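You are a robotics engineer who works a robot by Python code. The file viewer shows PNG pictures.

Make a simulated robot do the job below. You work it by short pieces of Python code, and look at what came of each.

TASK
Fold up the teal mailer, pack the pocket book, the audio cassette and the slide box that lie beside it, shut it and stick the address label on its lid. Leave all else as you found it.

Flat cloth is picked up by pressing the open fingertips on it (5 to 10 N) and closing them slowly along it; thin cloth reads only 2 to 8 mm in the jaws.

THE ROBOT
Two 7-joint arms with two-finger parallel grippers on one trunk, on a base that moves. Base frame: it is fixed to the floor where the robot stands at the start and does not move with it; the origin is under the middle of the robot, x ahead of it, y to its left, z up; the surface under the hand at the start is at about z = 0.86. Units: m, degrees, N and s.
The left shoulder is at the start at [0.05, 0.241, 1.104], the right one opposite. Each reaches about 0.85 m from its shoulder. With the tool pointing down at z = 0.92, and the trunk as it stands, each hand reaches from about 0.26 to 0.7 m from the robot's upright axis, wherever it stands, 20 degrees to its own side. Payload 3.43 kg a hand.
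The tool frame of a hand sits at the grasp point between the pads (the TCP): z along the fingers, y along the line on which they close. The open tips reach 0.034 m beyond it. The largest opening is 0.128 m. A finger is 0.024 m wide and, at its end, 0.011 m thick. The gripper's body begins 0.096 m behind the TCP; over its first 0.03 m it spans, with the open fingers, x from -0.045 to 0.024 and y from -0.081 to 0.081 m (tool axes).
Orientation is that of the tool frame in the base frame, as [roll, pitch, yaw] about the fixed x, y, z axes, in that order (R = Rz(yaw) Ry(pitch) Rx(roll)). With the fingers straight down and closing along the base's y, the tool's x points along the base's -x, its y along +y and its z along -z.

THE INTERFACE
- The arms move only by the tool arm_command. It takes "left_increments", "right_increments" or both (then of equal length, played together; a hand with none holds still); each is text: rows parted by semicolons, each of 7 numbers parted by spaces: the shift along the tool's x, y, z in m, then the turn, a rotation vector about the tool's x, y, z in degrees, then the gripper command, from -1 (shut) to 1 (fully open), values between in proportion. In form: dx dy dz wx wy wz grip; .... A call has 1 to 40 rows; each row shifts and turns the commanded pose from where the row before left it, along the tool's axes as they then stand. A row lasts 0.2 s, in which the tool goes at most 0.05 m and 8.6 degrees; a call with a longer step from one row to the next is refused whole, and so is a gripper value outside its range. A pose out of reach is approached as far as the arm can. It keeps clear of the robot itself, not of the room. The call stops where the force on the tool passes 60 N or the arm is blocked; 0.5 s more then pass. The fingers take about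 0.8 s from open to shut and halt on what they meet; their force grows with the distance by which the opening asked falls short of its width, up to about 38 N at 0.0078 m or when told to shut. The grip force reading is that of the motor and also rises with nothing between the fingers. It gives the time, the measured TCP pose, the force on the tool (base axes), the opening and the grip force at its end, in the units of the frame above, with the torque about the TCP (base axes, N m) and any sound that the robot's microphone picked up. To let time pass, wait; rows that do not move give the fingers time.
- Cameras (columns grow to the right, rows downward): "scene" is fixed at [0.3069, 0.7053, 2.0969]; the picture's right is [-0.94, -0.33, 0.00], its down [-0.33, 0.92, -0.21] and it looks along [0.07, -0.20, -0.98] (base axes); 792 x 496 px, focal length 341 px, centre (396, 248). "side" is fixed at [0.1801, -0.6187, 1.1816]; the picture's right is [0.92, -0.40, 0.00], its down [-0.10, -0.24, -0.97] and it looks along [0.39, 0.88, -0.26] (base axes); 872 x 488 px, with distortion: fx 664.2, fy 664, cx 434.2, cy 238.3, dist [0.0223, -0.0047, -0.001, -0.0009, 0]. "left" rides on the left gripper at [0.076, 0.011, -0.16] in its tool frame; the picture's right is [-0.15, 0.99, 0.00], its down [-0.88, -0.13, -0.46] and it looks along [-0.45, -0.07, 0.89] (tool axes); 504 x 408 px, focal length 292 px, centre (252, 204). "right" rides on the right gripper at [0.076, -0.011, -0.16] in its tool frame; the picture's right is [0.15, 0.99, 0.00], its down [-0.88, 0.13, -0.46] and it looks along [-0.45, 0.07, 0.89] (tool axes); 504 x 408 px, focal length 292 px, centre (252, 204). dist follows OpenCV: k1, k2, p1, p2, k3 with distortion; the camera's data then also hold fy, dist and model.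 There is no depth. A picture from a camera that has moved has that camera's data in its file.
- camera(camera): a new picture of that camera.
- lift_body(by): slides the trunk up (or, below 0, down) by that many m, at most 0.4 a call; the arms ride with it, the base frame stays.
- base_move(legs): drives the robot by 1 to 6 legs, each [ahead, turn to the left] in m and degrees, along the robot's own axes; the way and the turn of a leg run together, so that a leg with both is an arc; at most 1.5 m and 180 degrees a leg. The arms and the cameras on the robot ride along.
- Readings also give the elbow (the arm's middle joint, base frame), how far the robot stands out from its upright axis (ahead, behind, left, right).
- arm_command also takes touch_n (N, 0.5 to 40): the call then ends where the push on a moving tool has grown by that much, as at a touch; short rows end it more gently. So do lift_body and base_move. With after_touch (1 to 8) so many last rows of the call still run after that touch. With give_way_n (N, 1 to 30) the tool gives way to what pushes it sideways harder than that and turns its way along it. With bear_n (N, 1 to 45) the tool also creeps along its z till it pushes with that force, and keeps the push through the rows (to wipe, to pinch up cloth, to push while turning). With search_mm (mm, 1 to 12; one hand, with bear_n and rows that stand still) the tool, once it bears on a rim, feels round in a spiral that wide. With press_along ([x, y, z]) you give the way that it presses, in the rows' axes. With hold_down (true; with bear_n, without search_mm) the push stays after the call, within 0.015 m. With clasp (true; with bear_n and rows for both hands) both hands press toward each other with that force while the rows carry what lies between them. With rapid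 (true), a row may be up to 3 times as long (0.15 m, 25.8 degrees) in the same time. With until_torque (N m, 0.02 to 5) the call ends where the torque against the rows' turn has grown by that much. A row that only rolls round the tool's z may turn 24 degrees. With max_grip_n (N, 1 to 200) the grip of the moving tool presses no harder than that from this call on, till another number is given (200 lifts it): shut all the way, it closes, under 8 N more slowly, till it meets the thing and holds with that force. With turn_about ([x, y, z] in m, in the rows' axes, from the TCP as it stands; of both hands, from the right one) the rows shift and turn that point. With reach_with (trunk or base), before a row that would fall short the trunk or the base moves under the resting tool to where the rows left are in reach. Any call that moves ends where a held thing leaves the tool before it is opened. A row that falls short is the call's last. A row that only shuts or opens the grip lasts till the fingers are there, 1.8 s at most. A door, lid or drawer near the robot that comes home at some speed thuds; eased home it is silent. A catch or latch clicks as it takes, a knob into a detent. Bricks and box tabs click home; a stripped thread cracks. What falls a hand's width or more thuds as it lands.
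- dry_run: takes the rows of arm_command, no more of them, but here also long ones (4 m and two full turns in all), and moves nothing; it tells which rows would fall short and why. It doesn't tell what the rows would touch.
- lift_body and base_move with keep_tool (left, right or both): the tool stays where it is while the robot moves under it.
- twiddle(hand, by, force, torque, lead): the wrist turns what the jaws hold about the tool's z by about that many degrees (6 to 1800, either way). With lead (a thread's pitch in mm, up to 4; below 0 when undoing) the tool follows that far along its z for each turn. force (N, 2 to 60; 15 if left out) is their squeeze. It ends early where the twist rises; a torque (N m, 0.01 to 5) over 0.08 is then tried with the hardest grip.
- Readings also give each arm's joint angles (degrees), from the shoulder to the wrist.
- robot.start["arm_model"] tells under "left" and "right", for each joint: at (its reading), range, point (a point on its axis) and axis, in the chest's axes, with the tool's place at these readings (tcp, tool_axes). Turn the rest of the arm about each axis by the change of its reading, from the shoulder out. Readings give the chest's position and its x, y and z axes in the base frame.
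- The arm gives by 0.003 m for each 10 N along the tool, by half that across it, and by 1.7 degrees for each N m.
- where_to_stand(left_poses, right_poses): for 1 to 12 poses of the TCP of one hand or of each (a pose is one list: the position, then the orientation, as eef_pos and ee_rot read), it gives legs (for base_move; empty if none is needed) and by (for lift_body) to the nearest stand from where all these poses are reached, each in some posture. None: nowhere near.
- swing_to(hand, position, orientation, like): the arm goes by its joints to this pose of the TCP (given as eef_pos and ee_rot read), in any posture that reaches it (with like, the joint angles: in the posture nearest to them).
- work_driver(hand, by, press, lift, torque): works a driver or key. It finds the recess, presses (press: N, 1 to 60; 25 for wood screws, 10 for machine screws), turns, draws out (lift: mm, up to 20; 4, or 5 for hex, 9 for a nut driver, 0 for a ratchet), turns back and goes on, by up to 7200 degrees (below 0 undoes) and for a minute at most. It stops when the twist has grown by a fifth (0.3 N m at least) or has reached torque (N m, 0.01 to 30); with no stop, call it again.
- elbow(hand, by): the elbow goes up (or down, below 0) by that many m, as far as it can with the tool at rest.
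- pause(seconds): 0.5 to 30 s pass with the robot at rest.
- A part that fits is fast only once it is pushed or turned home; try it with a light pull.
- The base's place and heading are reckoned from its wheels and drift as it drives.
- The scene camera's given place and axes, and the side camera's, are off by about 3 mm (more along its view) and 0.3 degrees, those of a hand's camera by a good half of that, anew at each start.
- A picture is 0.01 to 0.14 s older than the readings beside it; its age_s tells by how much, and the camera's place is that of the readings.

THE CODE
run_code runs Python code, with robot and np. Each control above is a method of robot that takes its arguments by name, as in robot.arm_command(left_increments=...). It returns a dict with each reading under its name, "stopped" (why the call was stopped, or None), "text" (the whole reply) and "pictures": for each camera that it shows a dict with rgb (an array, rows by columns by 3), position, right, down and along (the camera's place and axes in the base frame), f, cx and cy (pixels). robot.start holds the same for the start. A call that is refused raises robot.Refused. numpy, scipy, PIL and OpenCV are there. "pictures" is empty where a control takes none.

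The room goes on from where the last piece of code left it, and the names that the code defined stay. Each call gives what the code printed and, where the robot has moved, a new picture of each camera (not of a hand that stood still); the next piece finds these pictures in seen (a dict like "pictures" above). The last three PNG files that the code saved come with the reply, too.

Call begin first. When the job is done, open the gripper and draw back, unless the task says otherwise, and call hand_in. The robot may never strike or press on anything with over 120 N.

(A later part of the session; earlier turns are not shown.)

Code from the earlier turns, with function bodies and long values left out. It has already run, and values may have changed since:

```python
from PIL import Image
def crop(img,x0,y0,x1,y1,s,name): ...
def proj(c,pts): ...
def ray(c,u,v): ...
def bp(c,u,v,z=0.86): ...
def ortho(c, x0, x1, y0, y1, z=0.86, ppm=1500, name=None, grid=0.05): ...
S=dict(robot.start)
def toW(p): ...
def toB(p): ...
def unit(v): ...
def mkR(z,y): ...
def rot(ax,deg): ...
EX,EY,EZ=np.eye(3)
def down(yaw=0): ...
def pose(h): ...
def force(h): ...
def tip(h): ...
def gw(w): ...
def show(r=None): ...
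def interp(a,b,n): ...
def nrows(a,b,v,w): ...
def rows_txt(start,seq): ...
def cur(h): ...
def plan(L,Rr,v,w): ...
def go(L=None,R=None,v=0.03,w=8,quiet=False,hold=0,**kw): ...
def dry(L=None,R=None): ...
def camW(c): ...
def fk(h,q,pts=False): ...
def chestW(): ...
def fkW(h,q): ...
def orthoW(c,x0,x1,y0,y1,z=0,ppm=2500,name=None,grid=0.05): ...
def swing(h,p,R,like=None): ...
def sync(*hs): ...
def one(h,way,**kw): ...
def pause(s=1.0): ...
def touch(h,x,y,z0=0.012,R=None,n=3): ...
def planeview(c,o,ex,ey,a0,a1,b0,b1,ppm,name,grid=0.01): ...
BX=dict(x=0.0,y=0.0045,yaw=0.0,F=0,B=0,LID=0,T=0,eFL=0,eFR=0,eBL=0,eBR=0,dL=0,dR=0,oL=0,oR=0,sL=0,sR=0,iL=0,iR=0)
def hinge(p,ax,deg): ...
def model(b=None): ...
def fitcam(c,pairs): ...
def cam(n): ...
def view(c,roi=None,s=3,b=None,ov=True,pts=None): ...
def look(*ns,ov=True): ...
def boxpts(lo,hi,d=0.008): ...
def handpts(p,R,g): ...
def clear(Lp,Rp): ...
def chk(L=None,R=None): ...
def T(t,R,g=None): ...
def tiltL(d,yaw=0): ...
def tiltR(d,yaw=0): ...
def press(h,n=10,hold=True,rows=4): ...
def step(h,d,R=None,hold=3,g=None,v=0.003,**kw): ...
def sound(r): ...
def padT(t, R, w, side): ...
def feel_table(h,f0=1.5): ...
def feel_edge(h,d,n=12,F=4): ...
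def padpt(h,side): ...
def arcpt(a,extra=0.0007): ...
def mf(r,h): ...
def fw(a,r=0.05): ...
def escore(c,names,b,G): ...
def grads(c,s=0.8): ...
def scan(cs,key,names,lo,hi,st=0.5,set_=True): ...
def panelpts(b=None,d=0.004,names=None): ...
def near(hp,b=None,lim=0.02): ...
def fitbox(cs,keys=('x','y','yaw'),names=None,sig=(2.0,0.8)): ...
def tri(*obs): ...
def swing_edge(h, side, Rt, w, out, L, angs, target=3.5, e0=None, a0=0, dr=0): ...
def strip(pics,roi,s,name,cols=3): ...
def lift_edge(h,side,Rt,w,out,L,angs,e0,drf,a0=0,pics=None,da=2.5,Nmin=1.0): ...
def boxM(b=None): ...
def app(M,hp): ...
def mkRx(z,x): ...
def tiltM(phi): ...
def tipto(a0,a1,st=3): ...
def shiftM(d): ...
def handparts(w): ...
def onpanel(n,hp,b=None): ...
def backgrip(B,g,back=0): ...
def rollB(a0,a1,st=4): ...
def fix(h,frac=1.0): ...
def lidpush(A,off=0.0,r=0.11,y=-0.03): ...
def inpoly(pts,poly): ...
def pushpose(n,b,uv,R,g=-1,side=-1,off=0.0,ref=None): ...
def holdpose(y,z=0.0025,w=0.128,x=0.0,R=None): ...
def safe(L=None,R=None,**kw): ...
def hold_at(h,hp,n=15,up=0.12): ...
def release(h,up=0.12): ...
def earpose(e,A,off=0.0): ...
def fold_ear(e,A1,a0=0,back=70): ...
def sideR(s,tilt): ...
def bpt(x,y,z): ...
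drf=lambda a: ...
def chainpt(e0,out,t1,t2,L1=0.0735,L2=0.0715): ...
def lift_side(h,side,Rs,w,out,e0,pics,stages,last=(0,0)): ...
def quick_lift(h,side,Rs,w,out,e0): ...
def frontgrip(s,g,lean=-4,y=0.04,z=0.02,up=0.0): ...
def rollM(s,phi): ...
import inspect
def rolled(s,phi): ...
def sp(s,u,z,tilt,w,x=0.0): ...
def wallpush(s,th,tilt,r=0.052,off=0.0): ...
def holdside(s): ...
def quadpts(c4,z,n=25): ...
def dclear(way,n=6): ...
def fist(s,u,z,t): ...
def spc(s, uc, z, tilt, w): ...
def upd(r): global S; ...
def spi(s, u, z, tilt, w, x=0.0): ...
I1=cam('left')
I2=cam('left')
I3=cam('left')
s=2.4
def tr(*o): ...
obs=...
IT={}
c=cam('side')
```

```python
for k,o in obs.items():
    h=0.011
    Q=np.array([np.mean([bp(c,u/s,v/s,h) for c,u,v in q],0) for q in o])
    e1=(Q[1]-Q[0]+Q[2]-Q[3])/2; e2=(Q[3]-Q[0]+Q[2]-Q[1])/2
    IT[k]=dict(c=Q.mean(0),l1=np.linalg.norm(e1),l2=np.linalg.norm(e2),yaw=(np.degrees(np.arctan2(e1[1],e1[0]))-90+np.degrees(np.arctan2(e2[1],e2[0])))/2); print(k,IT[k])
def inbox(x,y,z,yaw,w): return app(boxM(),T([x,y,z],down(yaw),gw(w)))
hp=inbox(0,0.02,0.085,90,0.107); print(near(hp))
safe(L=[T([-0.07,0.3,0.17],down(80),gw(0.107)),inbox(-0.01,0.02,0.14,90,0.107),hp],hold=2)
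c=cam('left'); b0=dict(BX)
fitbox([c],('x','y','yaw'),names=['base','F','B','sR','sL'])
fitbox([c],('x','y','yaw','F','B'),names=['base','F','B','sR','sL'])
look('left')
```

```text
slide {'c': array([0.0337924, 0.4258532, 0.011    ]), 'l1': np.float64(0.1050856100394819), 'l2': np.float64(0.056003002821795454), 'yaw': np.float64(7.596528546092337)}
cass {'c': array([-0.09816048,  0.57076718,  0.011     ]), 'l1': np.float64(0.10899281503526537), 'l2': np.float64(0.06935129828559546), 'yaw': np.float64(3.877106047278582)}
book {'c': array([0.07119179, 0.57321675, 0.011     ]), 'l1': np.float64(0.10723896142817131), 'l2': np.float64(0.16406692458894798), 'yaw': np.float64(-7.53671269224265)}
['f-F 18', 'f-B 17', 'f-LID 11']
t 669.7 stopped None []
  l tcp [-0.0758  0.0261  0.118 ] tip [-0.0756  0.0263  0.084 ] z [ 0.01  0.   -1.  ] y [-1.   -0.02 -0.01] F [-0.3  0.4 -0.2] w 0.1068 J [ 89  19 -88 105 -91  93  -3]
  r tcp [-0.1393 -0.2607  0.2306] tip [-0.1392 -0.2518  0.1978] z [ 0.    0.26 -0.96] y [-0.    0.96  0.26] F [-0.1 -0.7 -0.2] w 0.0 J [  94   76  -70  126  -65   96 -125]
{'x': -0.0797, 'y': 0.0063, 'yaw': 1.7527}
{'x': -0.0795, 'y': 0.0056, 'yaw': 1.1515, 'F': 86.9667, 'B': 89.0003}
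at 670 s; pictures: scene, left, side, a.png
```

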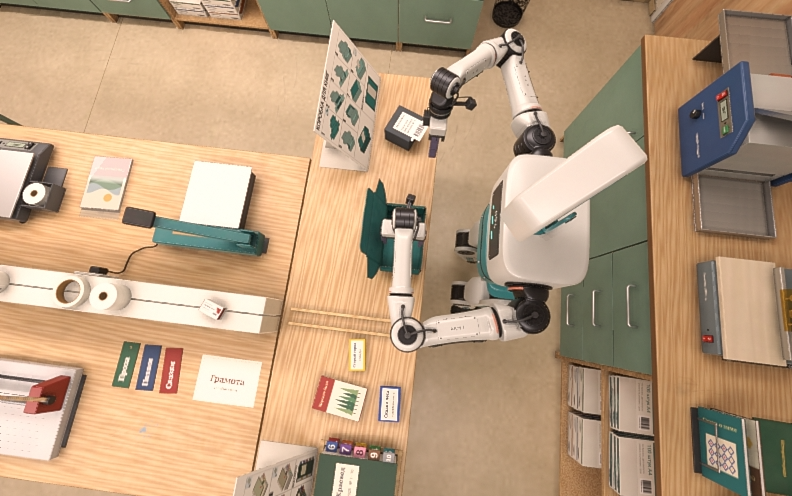

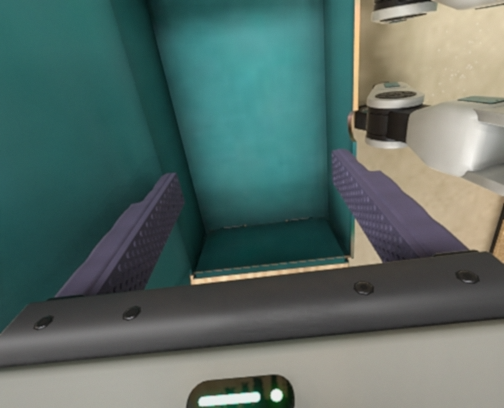

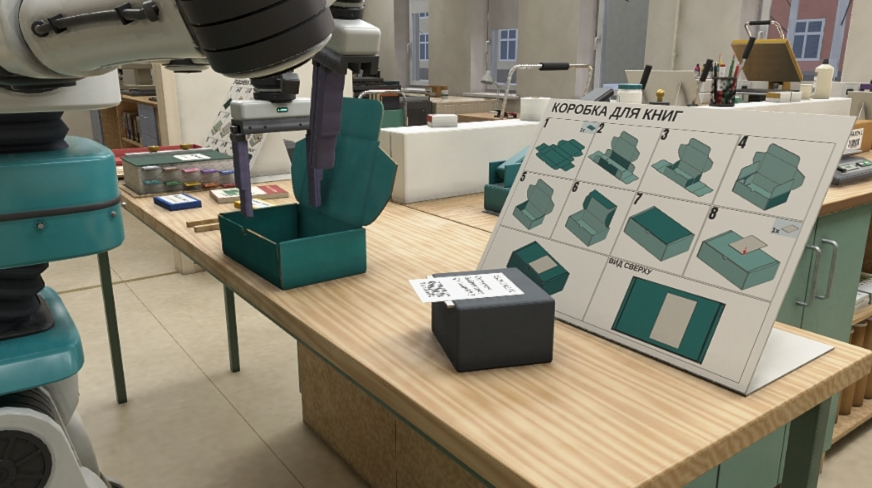

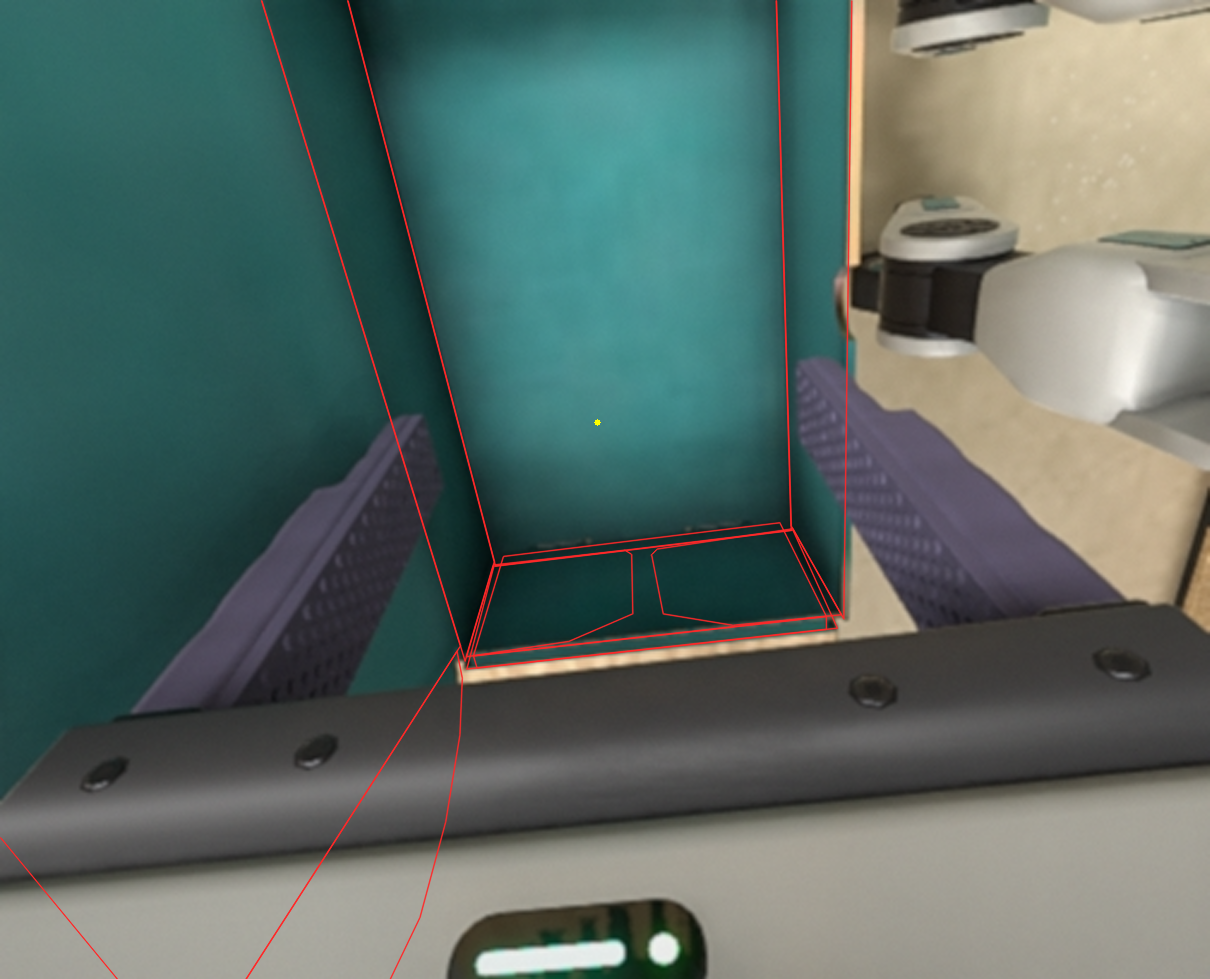

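```python
BX.update(x=-0.0785,y=0.0045,yaw=1.2,F=86.7,B=88.7)
safe(L=[inbox(-0.0012,0.0,0.085,90,0.098)],hold=2,quiet=True); fix('left',0.8)
r=go(L=[inbox(-0.0012,0.0,0.007,90,0.098)],v=0.005,touch_n=4,hold=2); fix('left',0.6)
for w in (0.104,0.108,0.112):
    r=go(L=[inbox(-0.0012,0.0,0.007,90,w)],hold=4,quiet=True); print(w,S['left_gripper_width'],S['left_finger_force'],mf(r,'left'),tip('left').round(4))
PL=pose('left')
look('left','side','right',ov=False)
```

```text
fix left [ 0.001   0.0018 -0.001 ]
t 674.3 stopped None []
  l tcp [-0.0824  0.0052  0.043 ] tip [-0.0823  0.0053  0.009 ] z [ 0.01  0.01 -1.  ] y [-1.   -0.02 -0.01] F [ 0.1 -0.6 -1. ] w 0.0979 J [ 83  15 -93 102 -98  87  -1]
  r tcp [-0.1393 -0.2606  0.2306] tip [-0.1392 -0.2517  0.1978] z [ 0.    0.26 -0.96] y [-0.    0.96  0.26] F [-0.4  0.5  1. ] w 0.0 J [  95   75  -70  126  -64   97 -124]
fix left [-0.0016  0.0004  0.0012]
0.104 0.1039 0.1 [ 0.5  0.1 -0.1] [-0.081   0.0027  0.0082]
0.108 0.1069 0.0 [-0.2  0.1 -0.1] [-0.0811  0.0027  0.0082]
0.112 0.1109 0.0 [-0.3 -0.2 -0.4] [-0.0811  0.0027  0.0082]
at 678 s; pictures: scene, left, side, a.png, b.png, c.png
```

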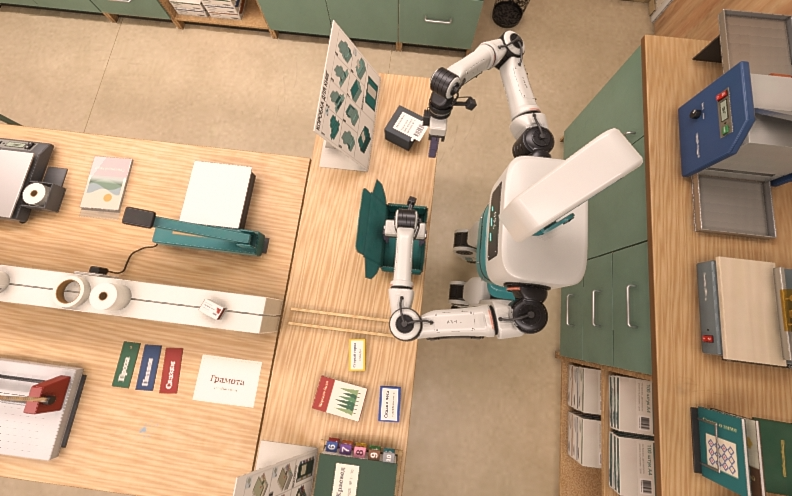

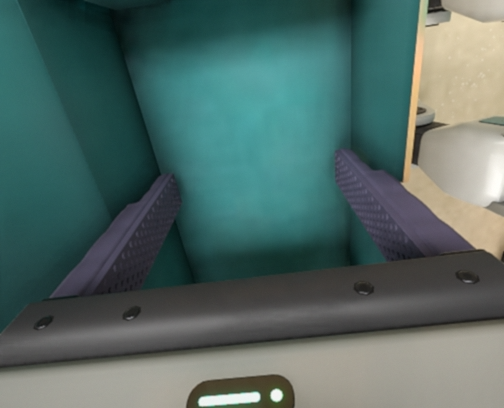

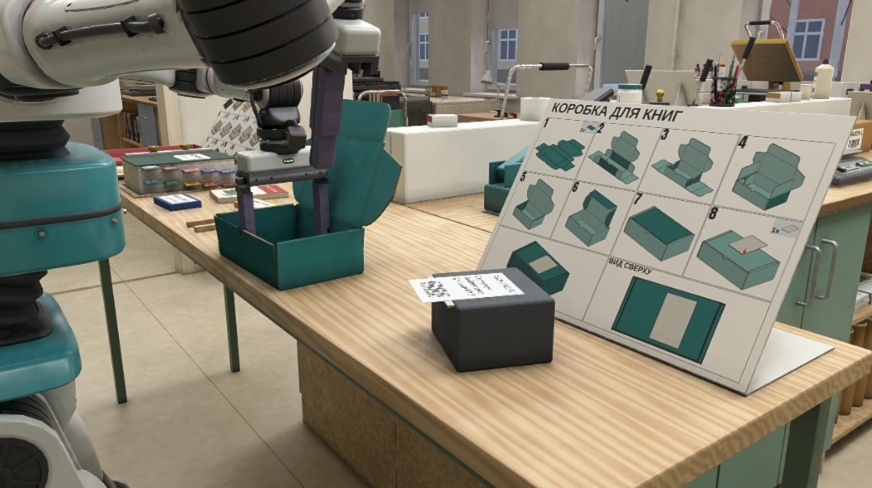

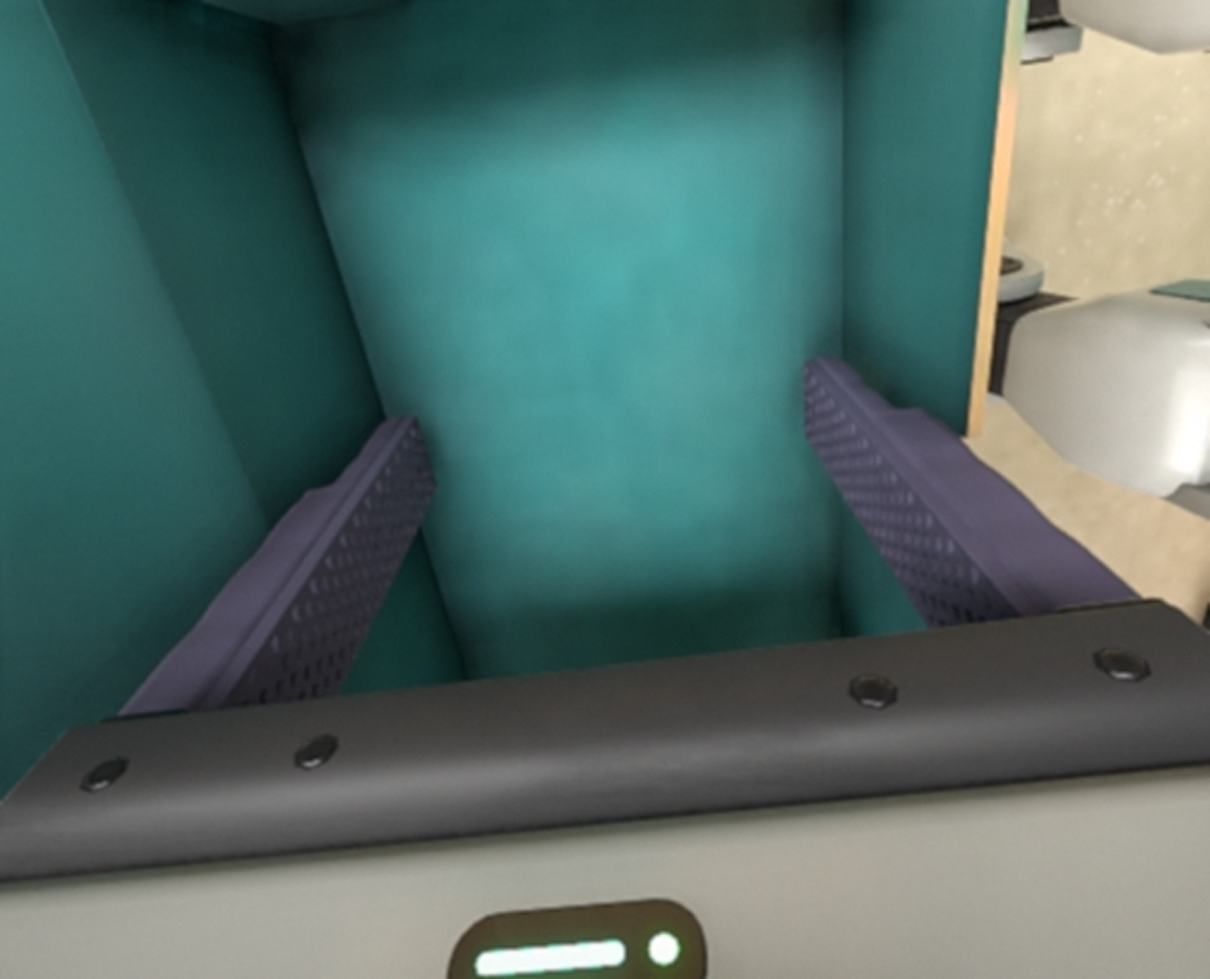

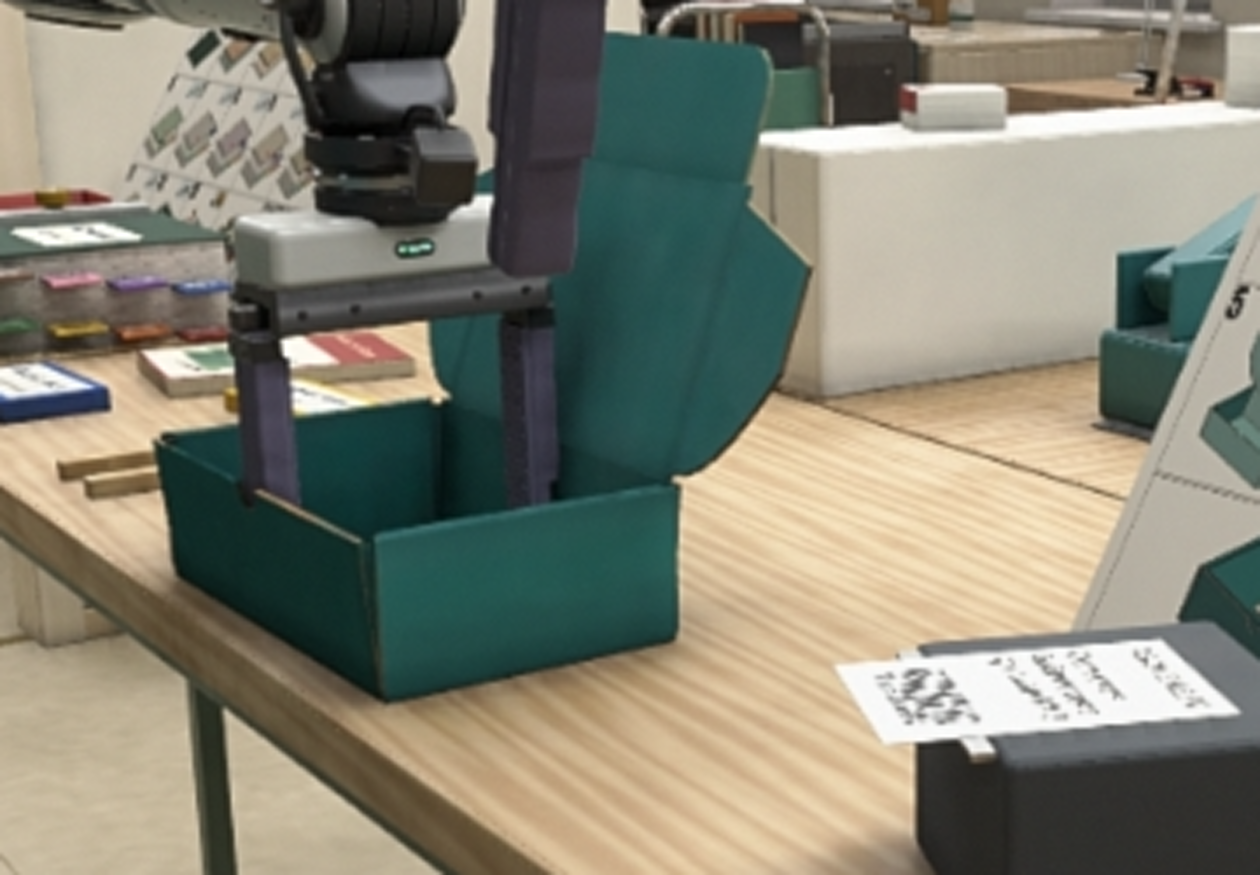

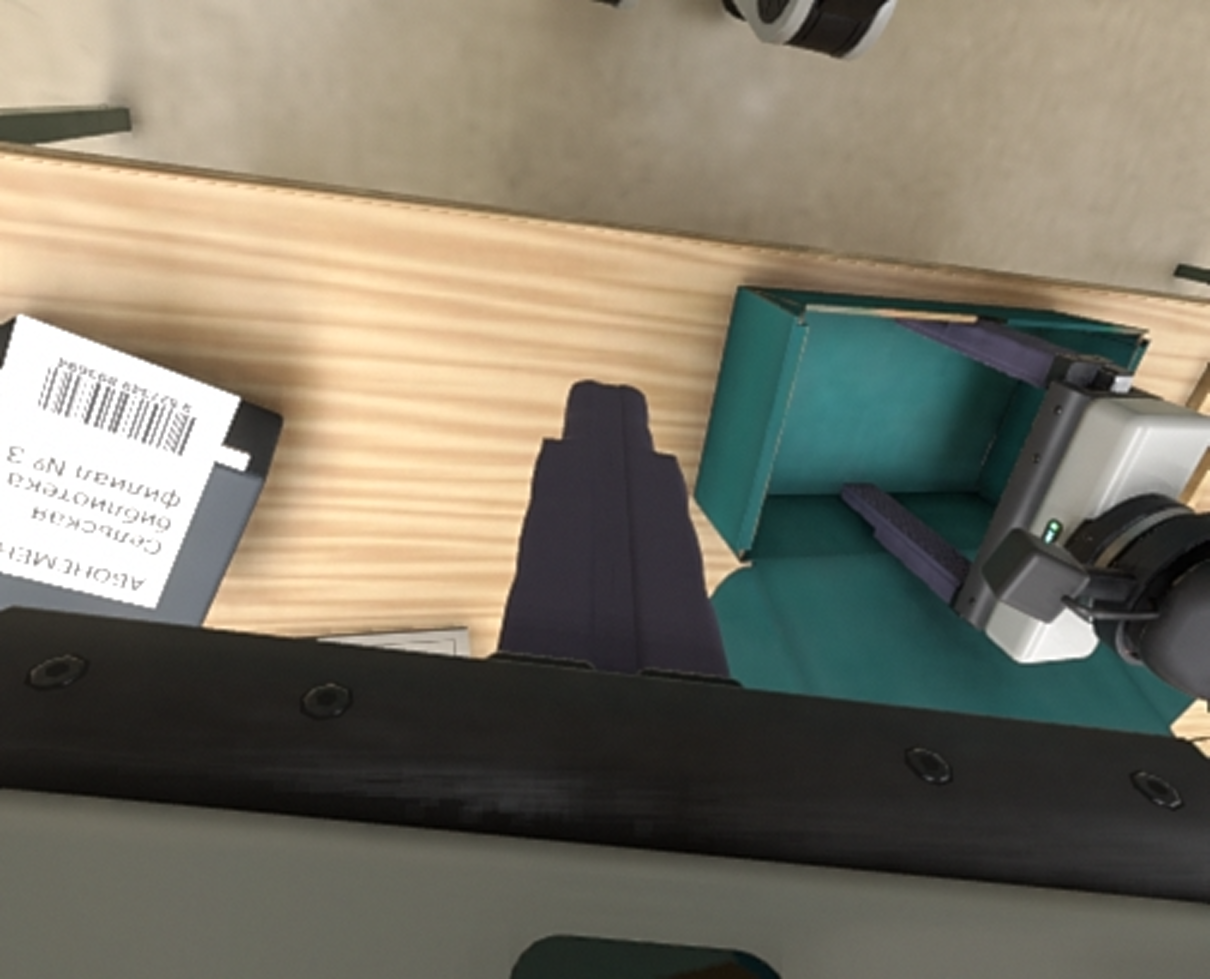

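```python
p,R,g=cur('left')
go(L=[(p,R,gw(0.098))],hold=3,quiet=True)
go(L=[(p+[0,0,0.08],R)],v=0.015,hold=2,quiet=True)
c=cam('left'); cs=[cam('side'),cam('scene'),cam('right')]
fitbox(cs,('x','y','yaw','F','LID'),names=['base','F','oR','oL','LID','T','dR','dL'])
b1=dict(BX)
fitbox([c],('x','y','yaw','F','B'),names=['base','F','B','sR','sL']); b2=dict(BX); BX.update(b1)
it=IT['book']; Rb=down(180+it['yaw'])
bk=lambda z,w: T([it['c'][0],it['c'][1],z],Rb,gw(w))
way=[(p+[-0.01,0,0.15],R),T([-0.07,0.3,0.16],down(120),gw(0.124)),bk(0.06,0.124)]
dry(L=way+[bk(0.003,0.124),bk(0.12,0.1)])
safe(L=way,hold=2); fix('left',0.8)
c=cam('left')
def rect(it,z=0.011):
    R=rot(EZ,it['yaw']); return np.array([it['c']*[1,1,0]+R@[a*it['l2']/2,b*it['l1']/2,z] for a,b in((1,1),(1,-1),(-1,-1),(-1,1))])
Image.fromarray(view(c,None,2.4,ov=False,pts=list(rect(it)))).save('a.png')
```

```text
{'x': -0.0759, 'y': 0.0038, 'yaw': 2.6252, 'F': 80.8276, 'LID': -18.3161}
{'x': -0.0812, 'y': 0.0004, 'yaw': 2.4277, 'F': 81.3606, 'B': 88.1907}
every row is in reach
t 686.7 stopped None []
  l tcp [0.0666 0.5741 0.0959] tip [0.0667 0.5742 0.0619] z [ 0.  0. -1.] y [-0.12 -0.99 -0.  ] F [-0.1 -0.2  0. ] w 0.1237 J [ 85  54 -80  39 -97  91 -22]
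  r tcp [-0.1395 -0.2607  0.2307] tip [-0.1394 -0.2517  0.1979] z [ 0.    0.26 -0.96] y [-0.    0.96  0.26] F [-0.8  0.7  0.3] w 0.0 J [  95   75  -70  126  -65   96 -125]
fix left [-0.0037  0.0007  0.0015]
at 687 s; pictures: scene, left, side, a.png
```

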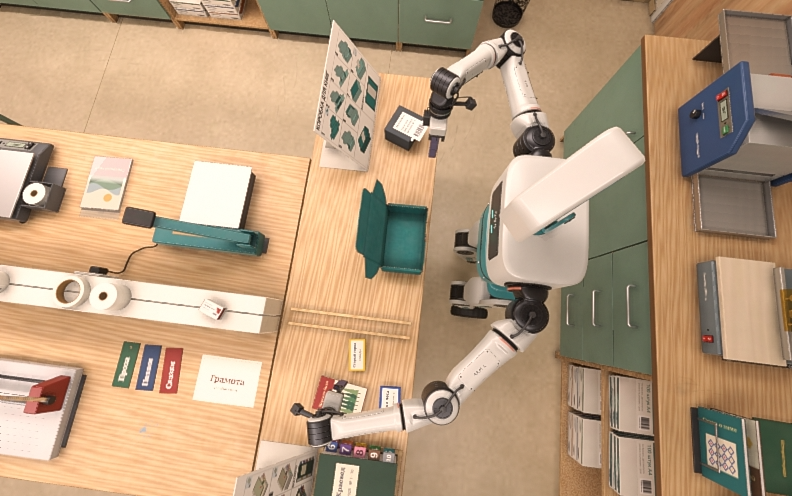

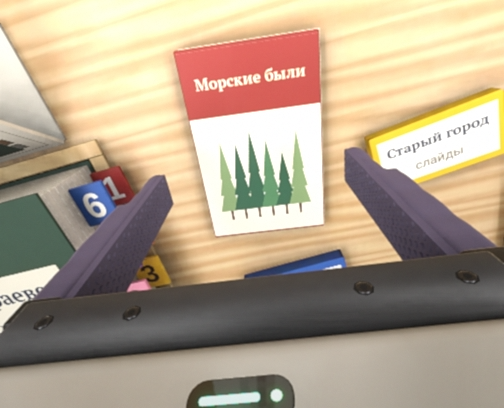

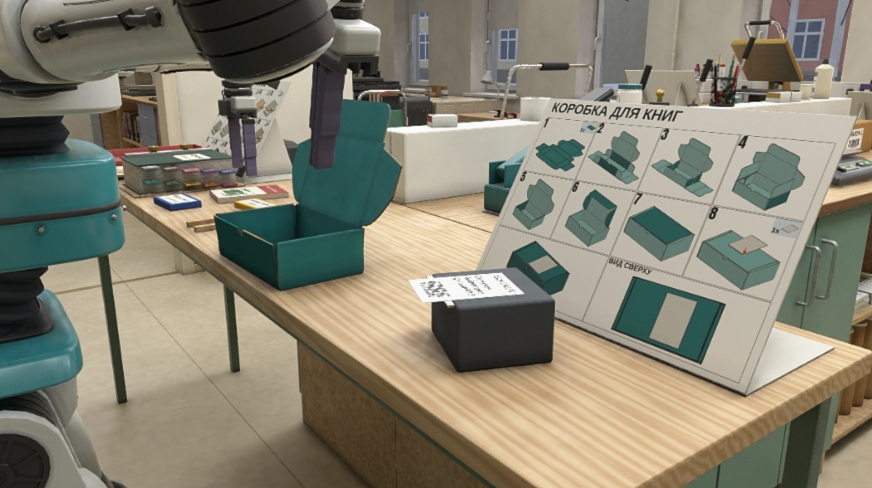

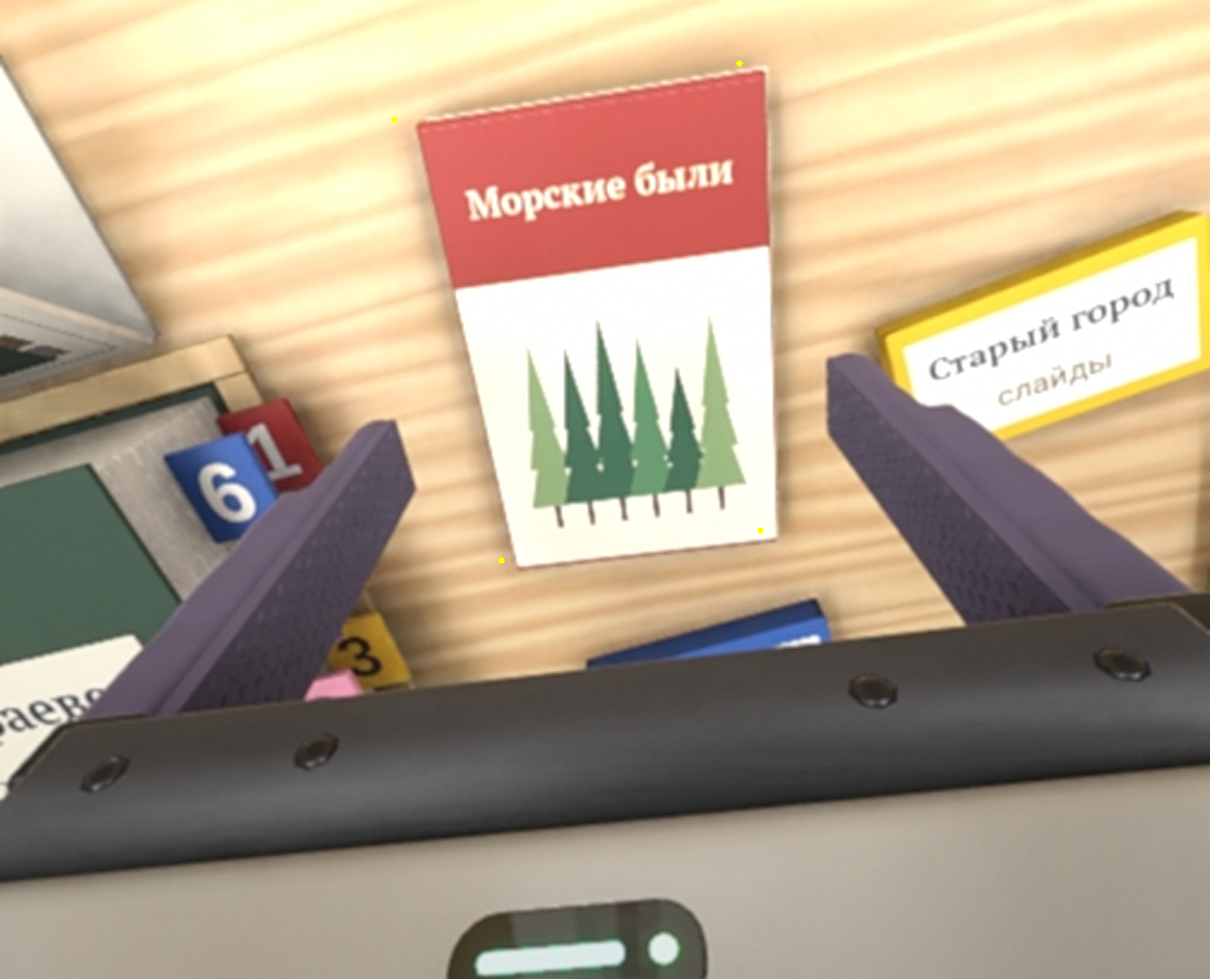

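```python
p,R=pose('left'); w=S['left_gripper_width']
fp=np.array([p+R@[x,sy*w/2,0.034] for sy in(-1,1) for x in(0.012,-0.012)])
print((proj(c,fp)*2.4).round(0))
Q=np.array([bp(c,u/2.4,v/2.4,0.011) for u,v in((418,124),(765,70),(777,539),(517,567))]); print(Q.round(4),Q.mean(0))
print('old',it['c'])
sc_=cam('scene'); print(proj(sc_,rect(it)).round(1))
Image.fromarray(view(I3,None,2.4,ov=False,pts=list(rect(it)))).save('a.png')
print(R.T@(c['position']-p), R.T@c['along'], R.T@c['right'])
```

```text
[[388. 405.]
 [410. 478.]
 [811. 345.]
 [812. 423.]]
[[ 0.1563  0.609   0.011 ]
 [ 0.1417  0.5022  0.011 ]
 [-0.023   0.5253  0.011 ]
 [-0.0077  0.6321  0.011 ]] [0.06679275 0.56715997 0.011     ]
old [0.07119179 0.57321675 0.011     ]
[[312.8 407.8]
 [322.1 375.3]
 [368.2 388. ]
 [359.6 421. ]]
[ 0.07357334  0.01204195 -0.16171486] [-0.44860689 -0.06693105  0.89125745] [-0.14663626  0.9891976   0.00029114]
at 687 s; pictures: a.png
```

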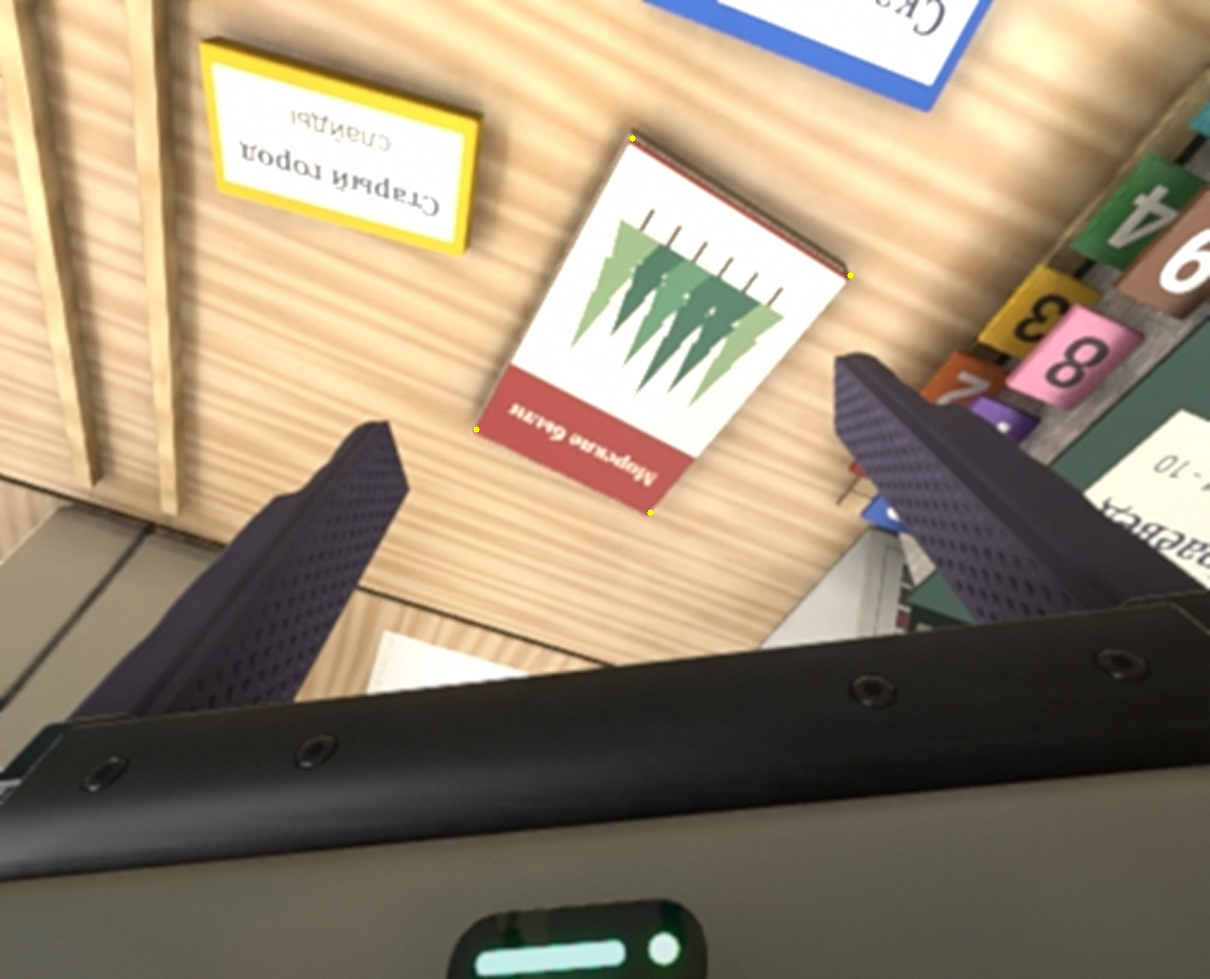

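```python
it['c']=np.array([0.068,0.570,0.011]); it['yaw']=-7.8; Rb=down(180+it['yaw'])
go(L=[bk(0.025,0.127)],v=0.015,hold=2,quiet=True); fix('left',0.7)
Image.fromarray(view(cam('left'),None,2.4,ov=False)).save('c.png')
r=go(L=[bk(-0.003,0.127)],v=0.003,touch_n=2.5,quiet=True); zt=tip('left')[2]; print('touch',tip('left').round(4),force('left').round(1))
assert zt<0.006
sync('left'); p,R,g=cur('left')
go(L=[(p+[0,0,0.0025],R,g)],hold=2,quiet=True)
r=go(L=[(None,None,gw(0.112))],hold=2,quiet=True)
r=go(L=[(None,None,-1)],hold=7,max_grip_n=20); print(S['left_finger_force'])
p,R,g=cur('left'); zg=tip('left')[2]
r=go(L=[(p+[0,0,0.02],R)],v=0.005,hold=3); print(mf(r,'left'))
look('left','side',ov=False)
```

```text
fix left [-0.0001  0.      0.    ]
   !! {'stopped in row 10 (left hand)': "the force on the tool changed by as much as was asked; the commanded pose now lies on the row's line, as far along as the tool got"}
touch [ 0.0691  0.5694 -0.0013] [-0.2 -0.8  0.7]
t 694.7 stopped None []
  l tcp [0.0678 0.57   0.0358] tip [0.068  0.57   0.0018] z [ 0.01  0.   -1.  ] y [-0.13 -0.99 -0.  ] F [-1.   0.8  0.4] w 0.1066 J [ 78  52 -79  38 -96  85 -23]
  r tcp [-0.1394 -0.2607  0.2306] tip [-0.1393 -0.2518  0.1978] z [ 0.    0.26 -0.96] y [-0.    0.96  0.26] F [-0.9 -0.2 -0.3] w 0.0 J [  95   75  -69  126  -64   97 -124]
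17.6
t 696.2 stopped None []
  l tcp [0.0689 0.568  0.0557] tip [0.0691 0.568  0.0217] z [ 0.01  0.   -1.  ] y [-0.13 -0.99 -0.  ] F [-0.4 -0.9 -1.3] w 0.1066 J [ 81  53 -79  39 -96  88 -22]
  r tcp [-0.1392 -0.2605  0.2306] tip [-0.1391 -0.2516  0.1978] z [ 0.    0.26 -0.96] y [-0.    0.96  0.26] F [ 0.8 -0.2 -0.5] w 0.0 J [  95   75  -69  126  -64   97 -124]
[ 0.2 -0.  -1.6]
at 696 s; pictures: scene, left, side, c.png, a.png, b.png
```

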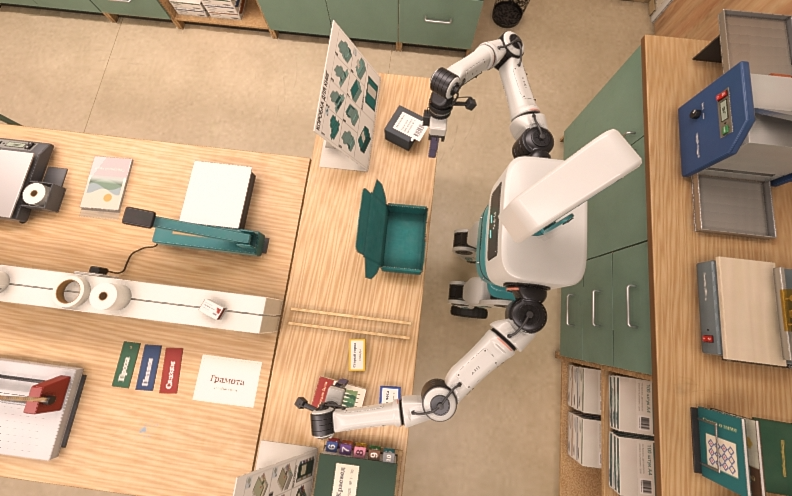

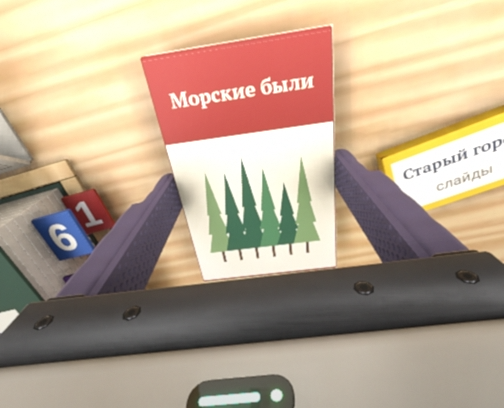

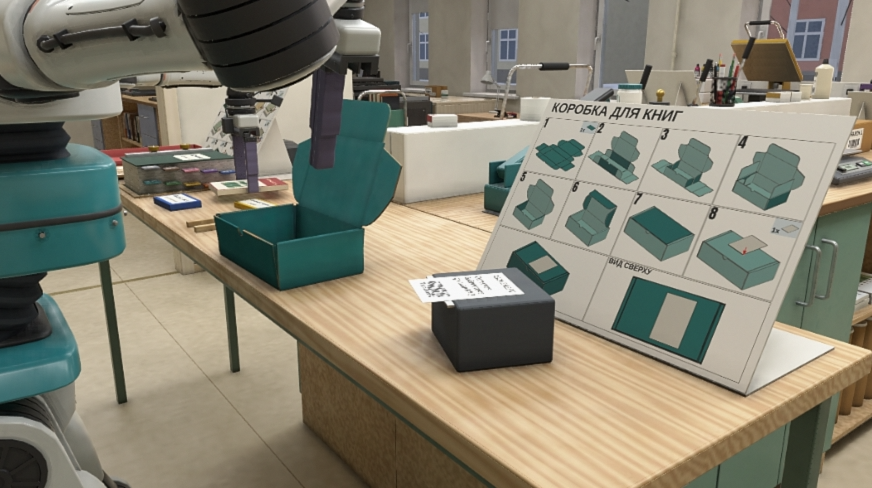

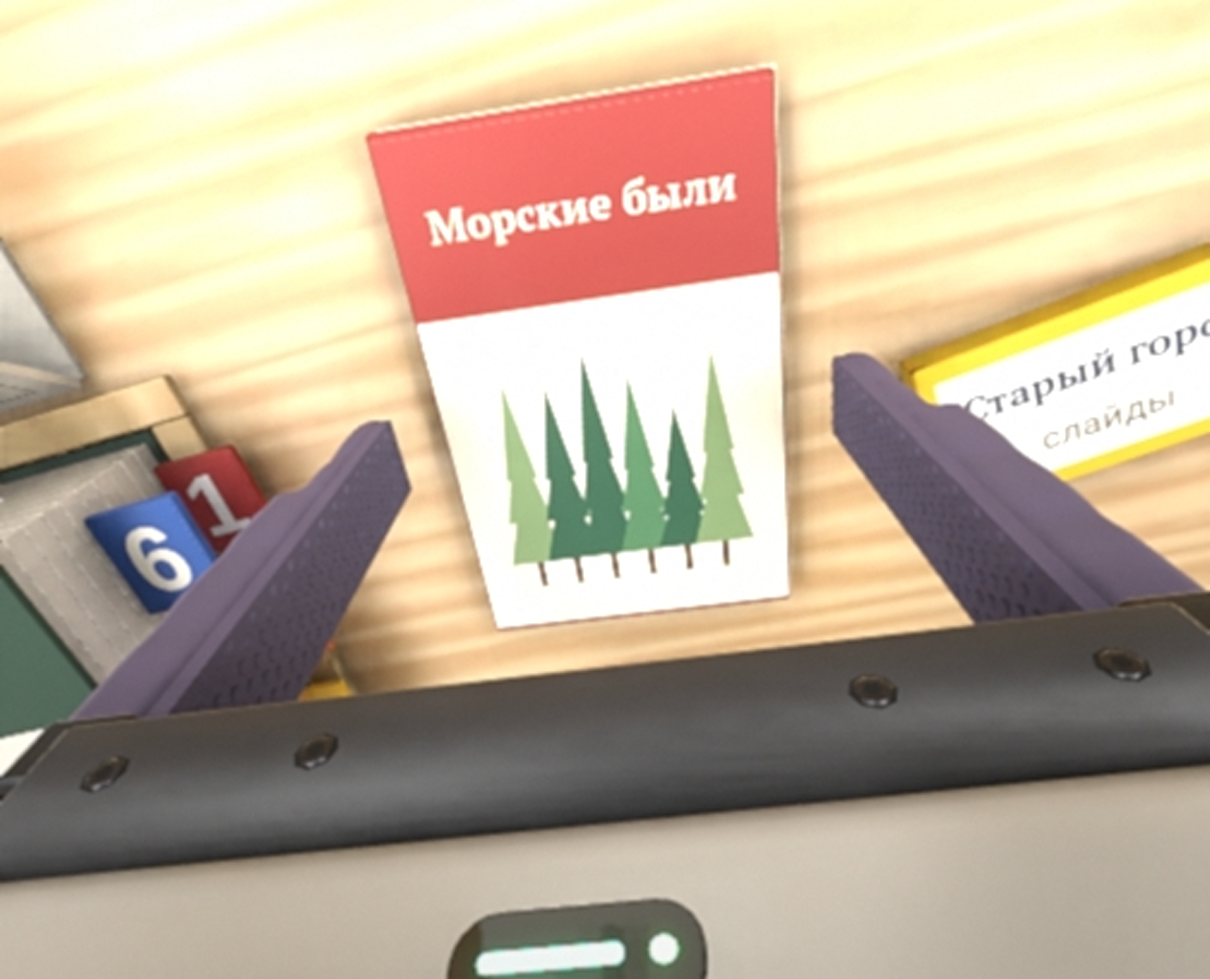

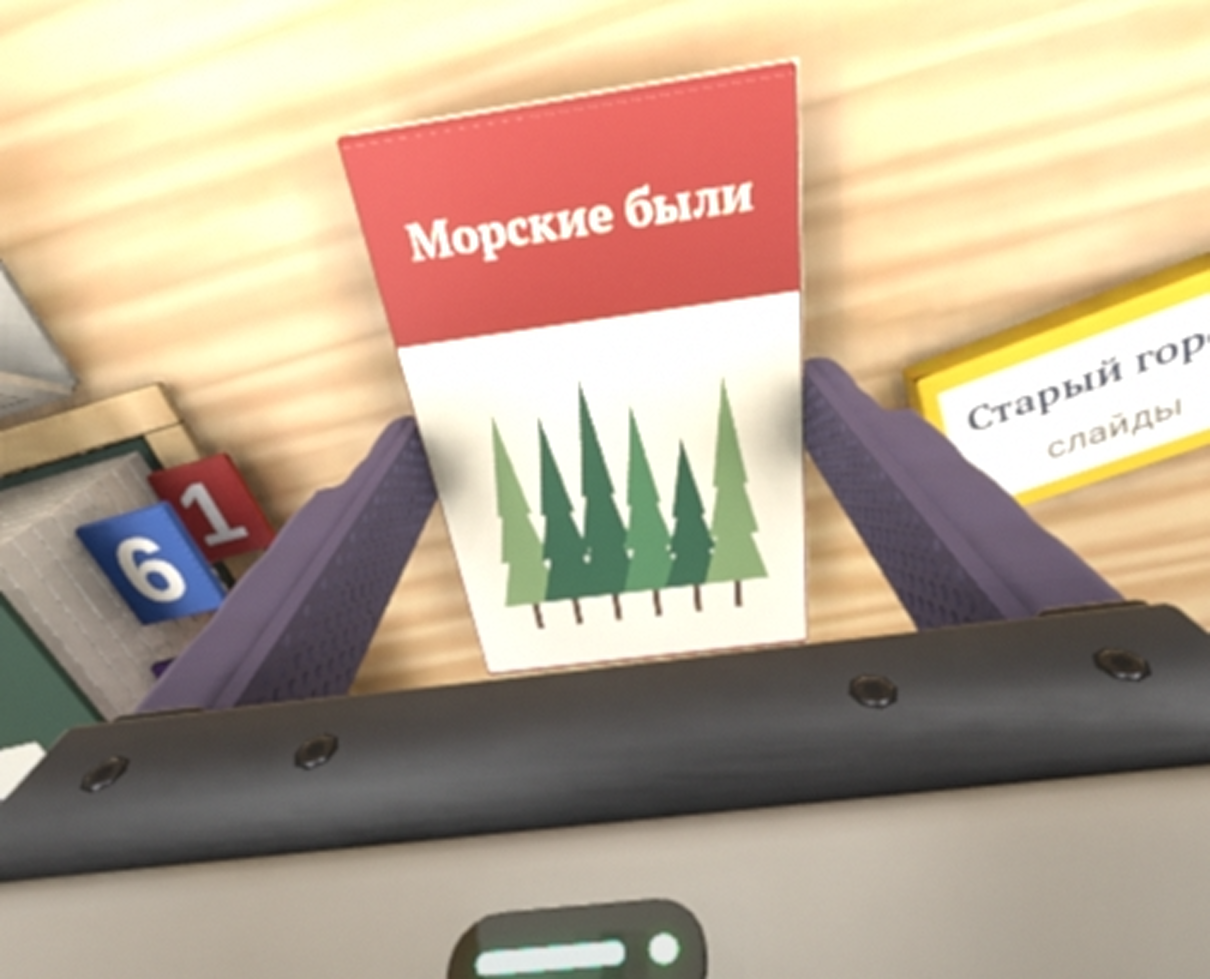

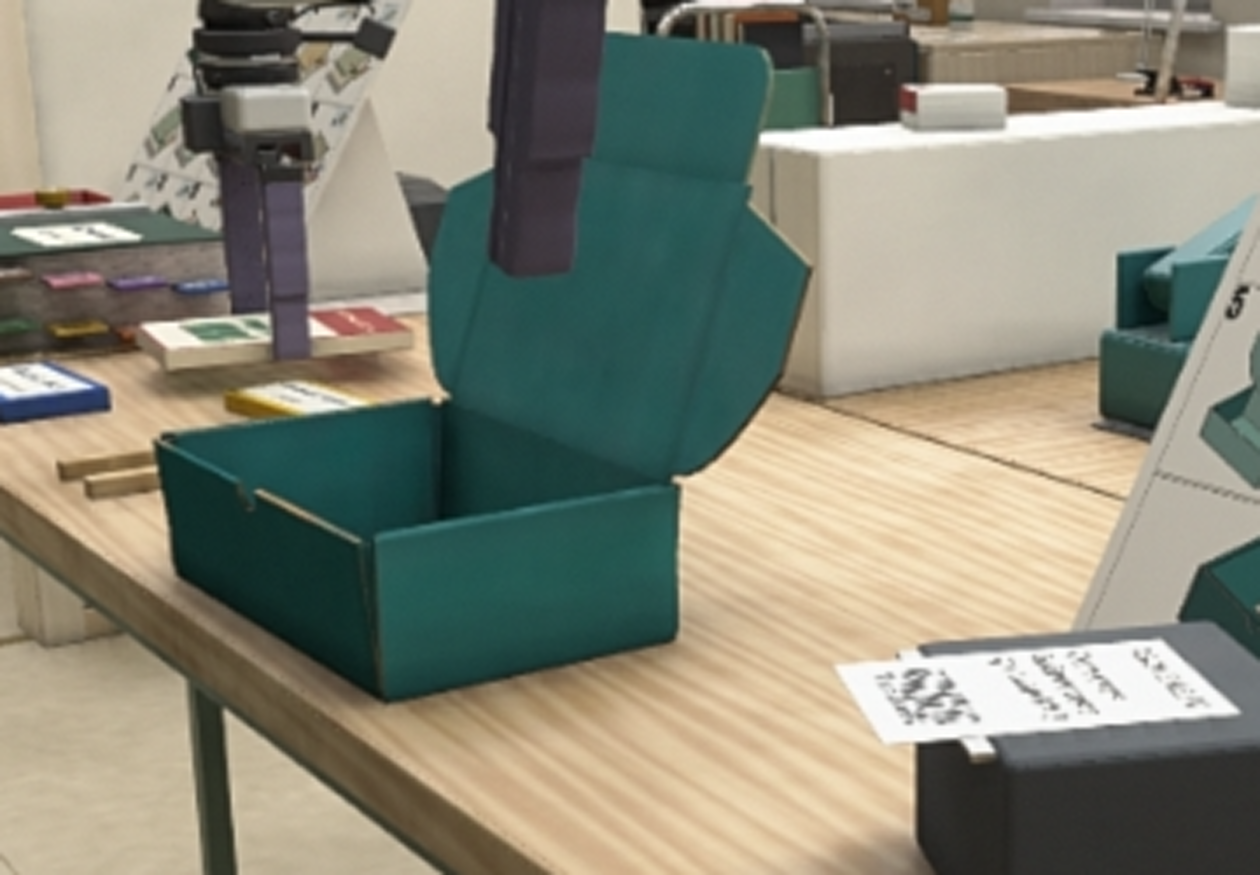

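```python
BX.update(x=-0.078,y=0.002,yaw=2.5,F=81,B=88.2,LID=-18.3)
PB=lambda z: T([-0.0815,0.002,z],down(92.4),-1)
p,R,g=cur('left')
way=[(p+[0,0,0.07],R),T([-0.04,0.45,0.115],down(135),-1),T([-0.085,0.3,0.115],down(92.4),-1),T([-0.085,0.05,0.11],down(92.4),-1),PB(0.085)]
safe(L=way,v=0.02,w=5,hold=3); fix('left',0.8)
look('left','side','right',ov=False)
```

```text
t 704.6 stopped None []
  l tcp [-0.0812  0.0014  0.1176] tip [-0.0813  0.0014  0.0836] z [-0. -0. -1.] y [-1.   -0.04  0.  ] F [ 0.6 -0.9 -1.1] w 0.1066 J [ 87  15 -84 102 -92  96   0]
  r tcp [-0.1392 -0.2606  0.2306] tip [-0.1392 -0.2517  0.1978] z [ 0.    0.26 -0.96] y [-0.    0.96  0.26] F [ 0.8 -0.4  0.6] w 0.0 J [  93   75  -67  126  -65   97 -124]
fix left [ 0.0003 -0.0005 -0.0011]
at 705 s; pictures: scene, left, side, a.png, b.png, c.png
```

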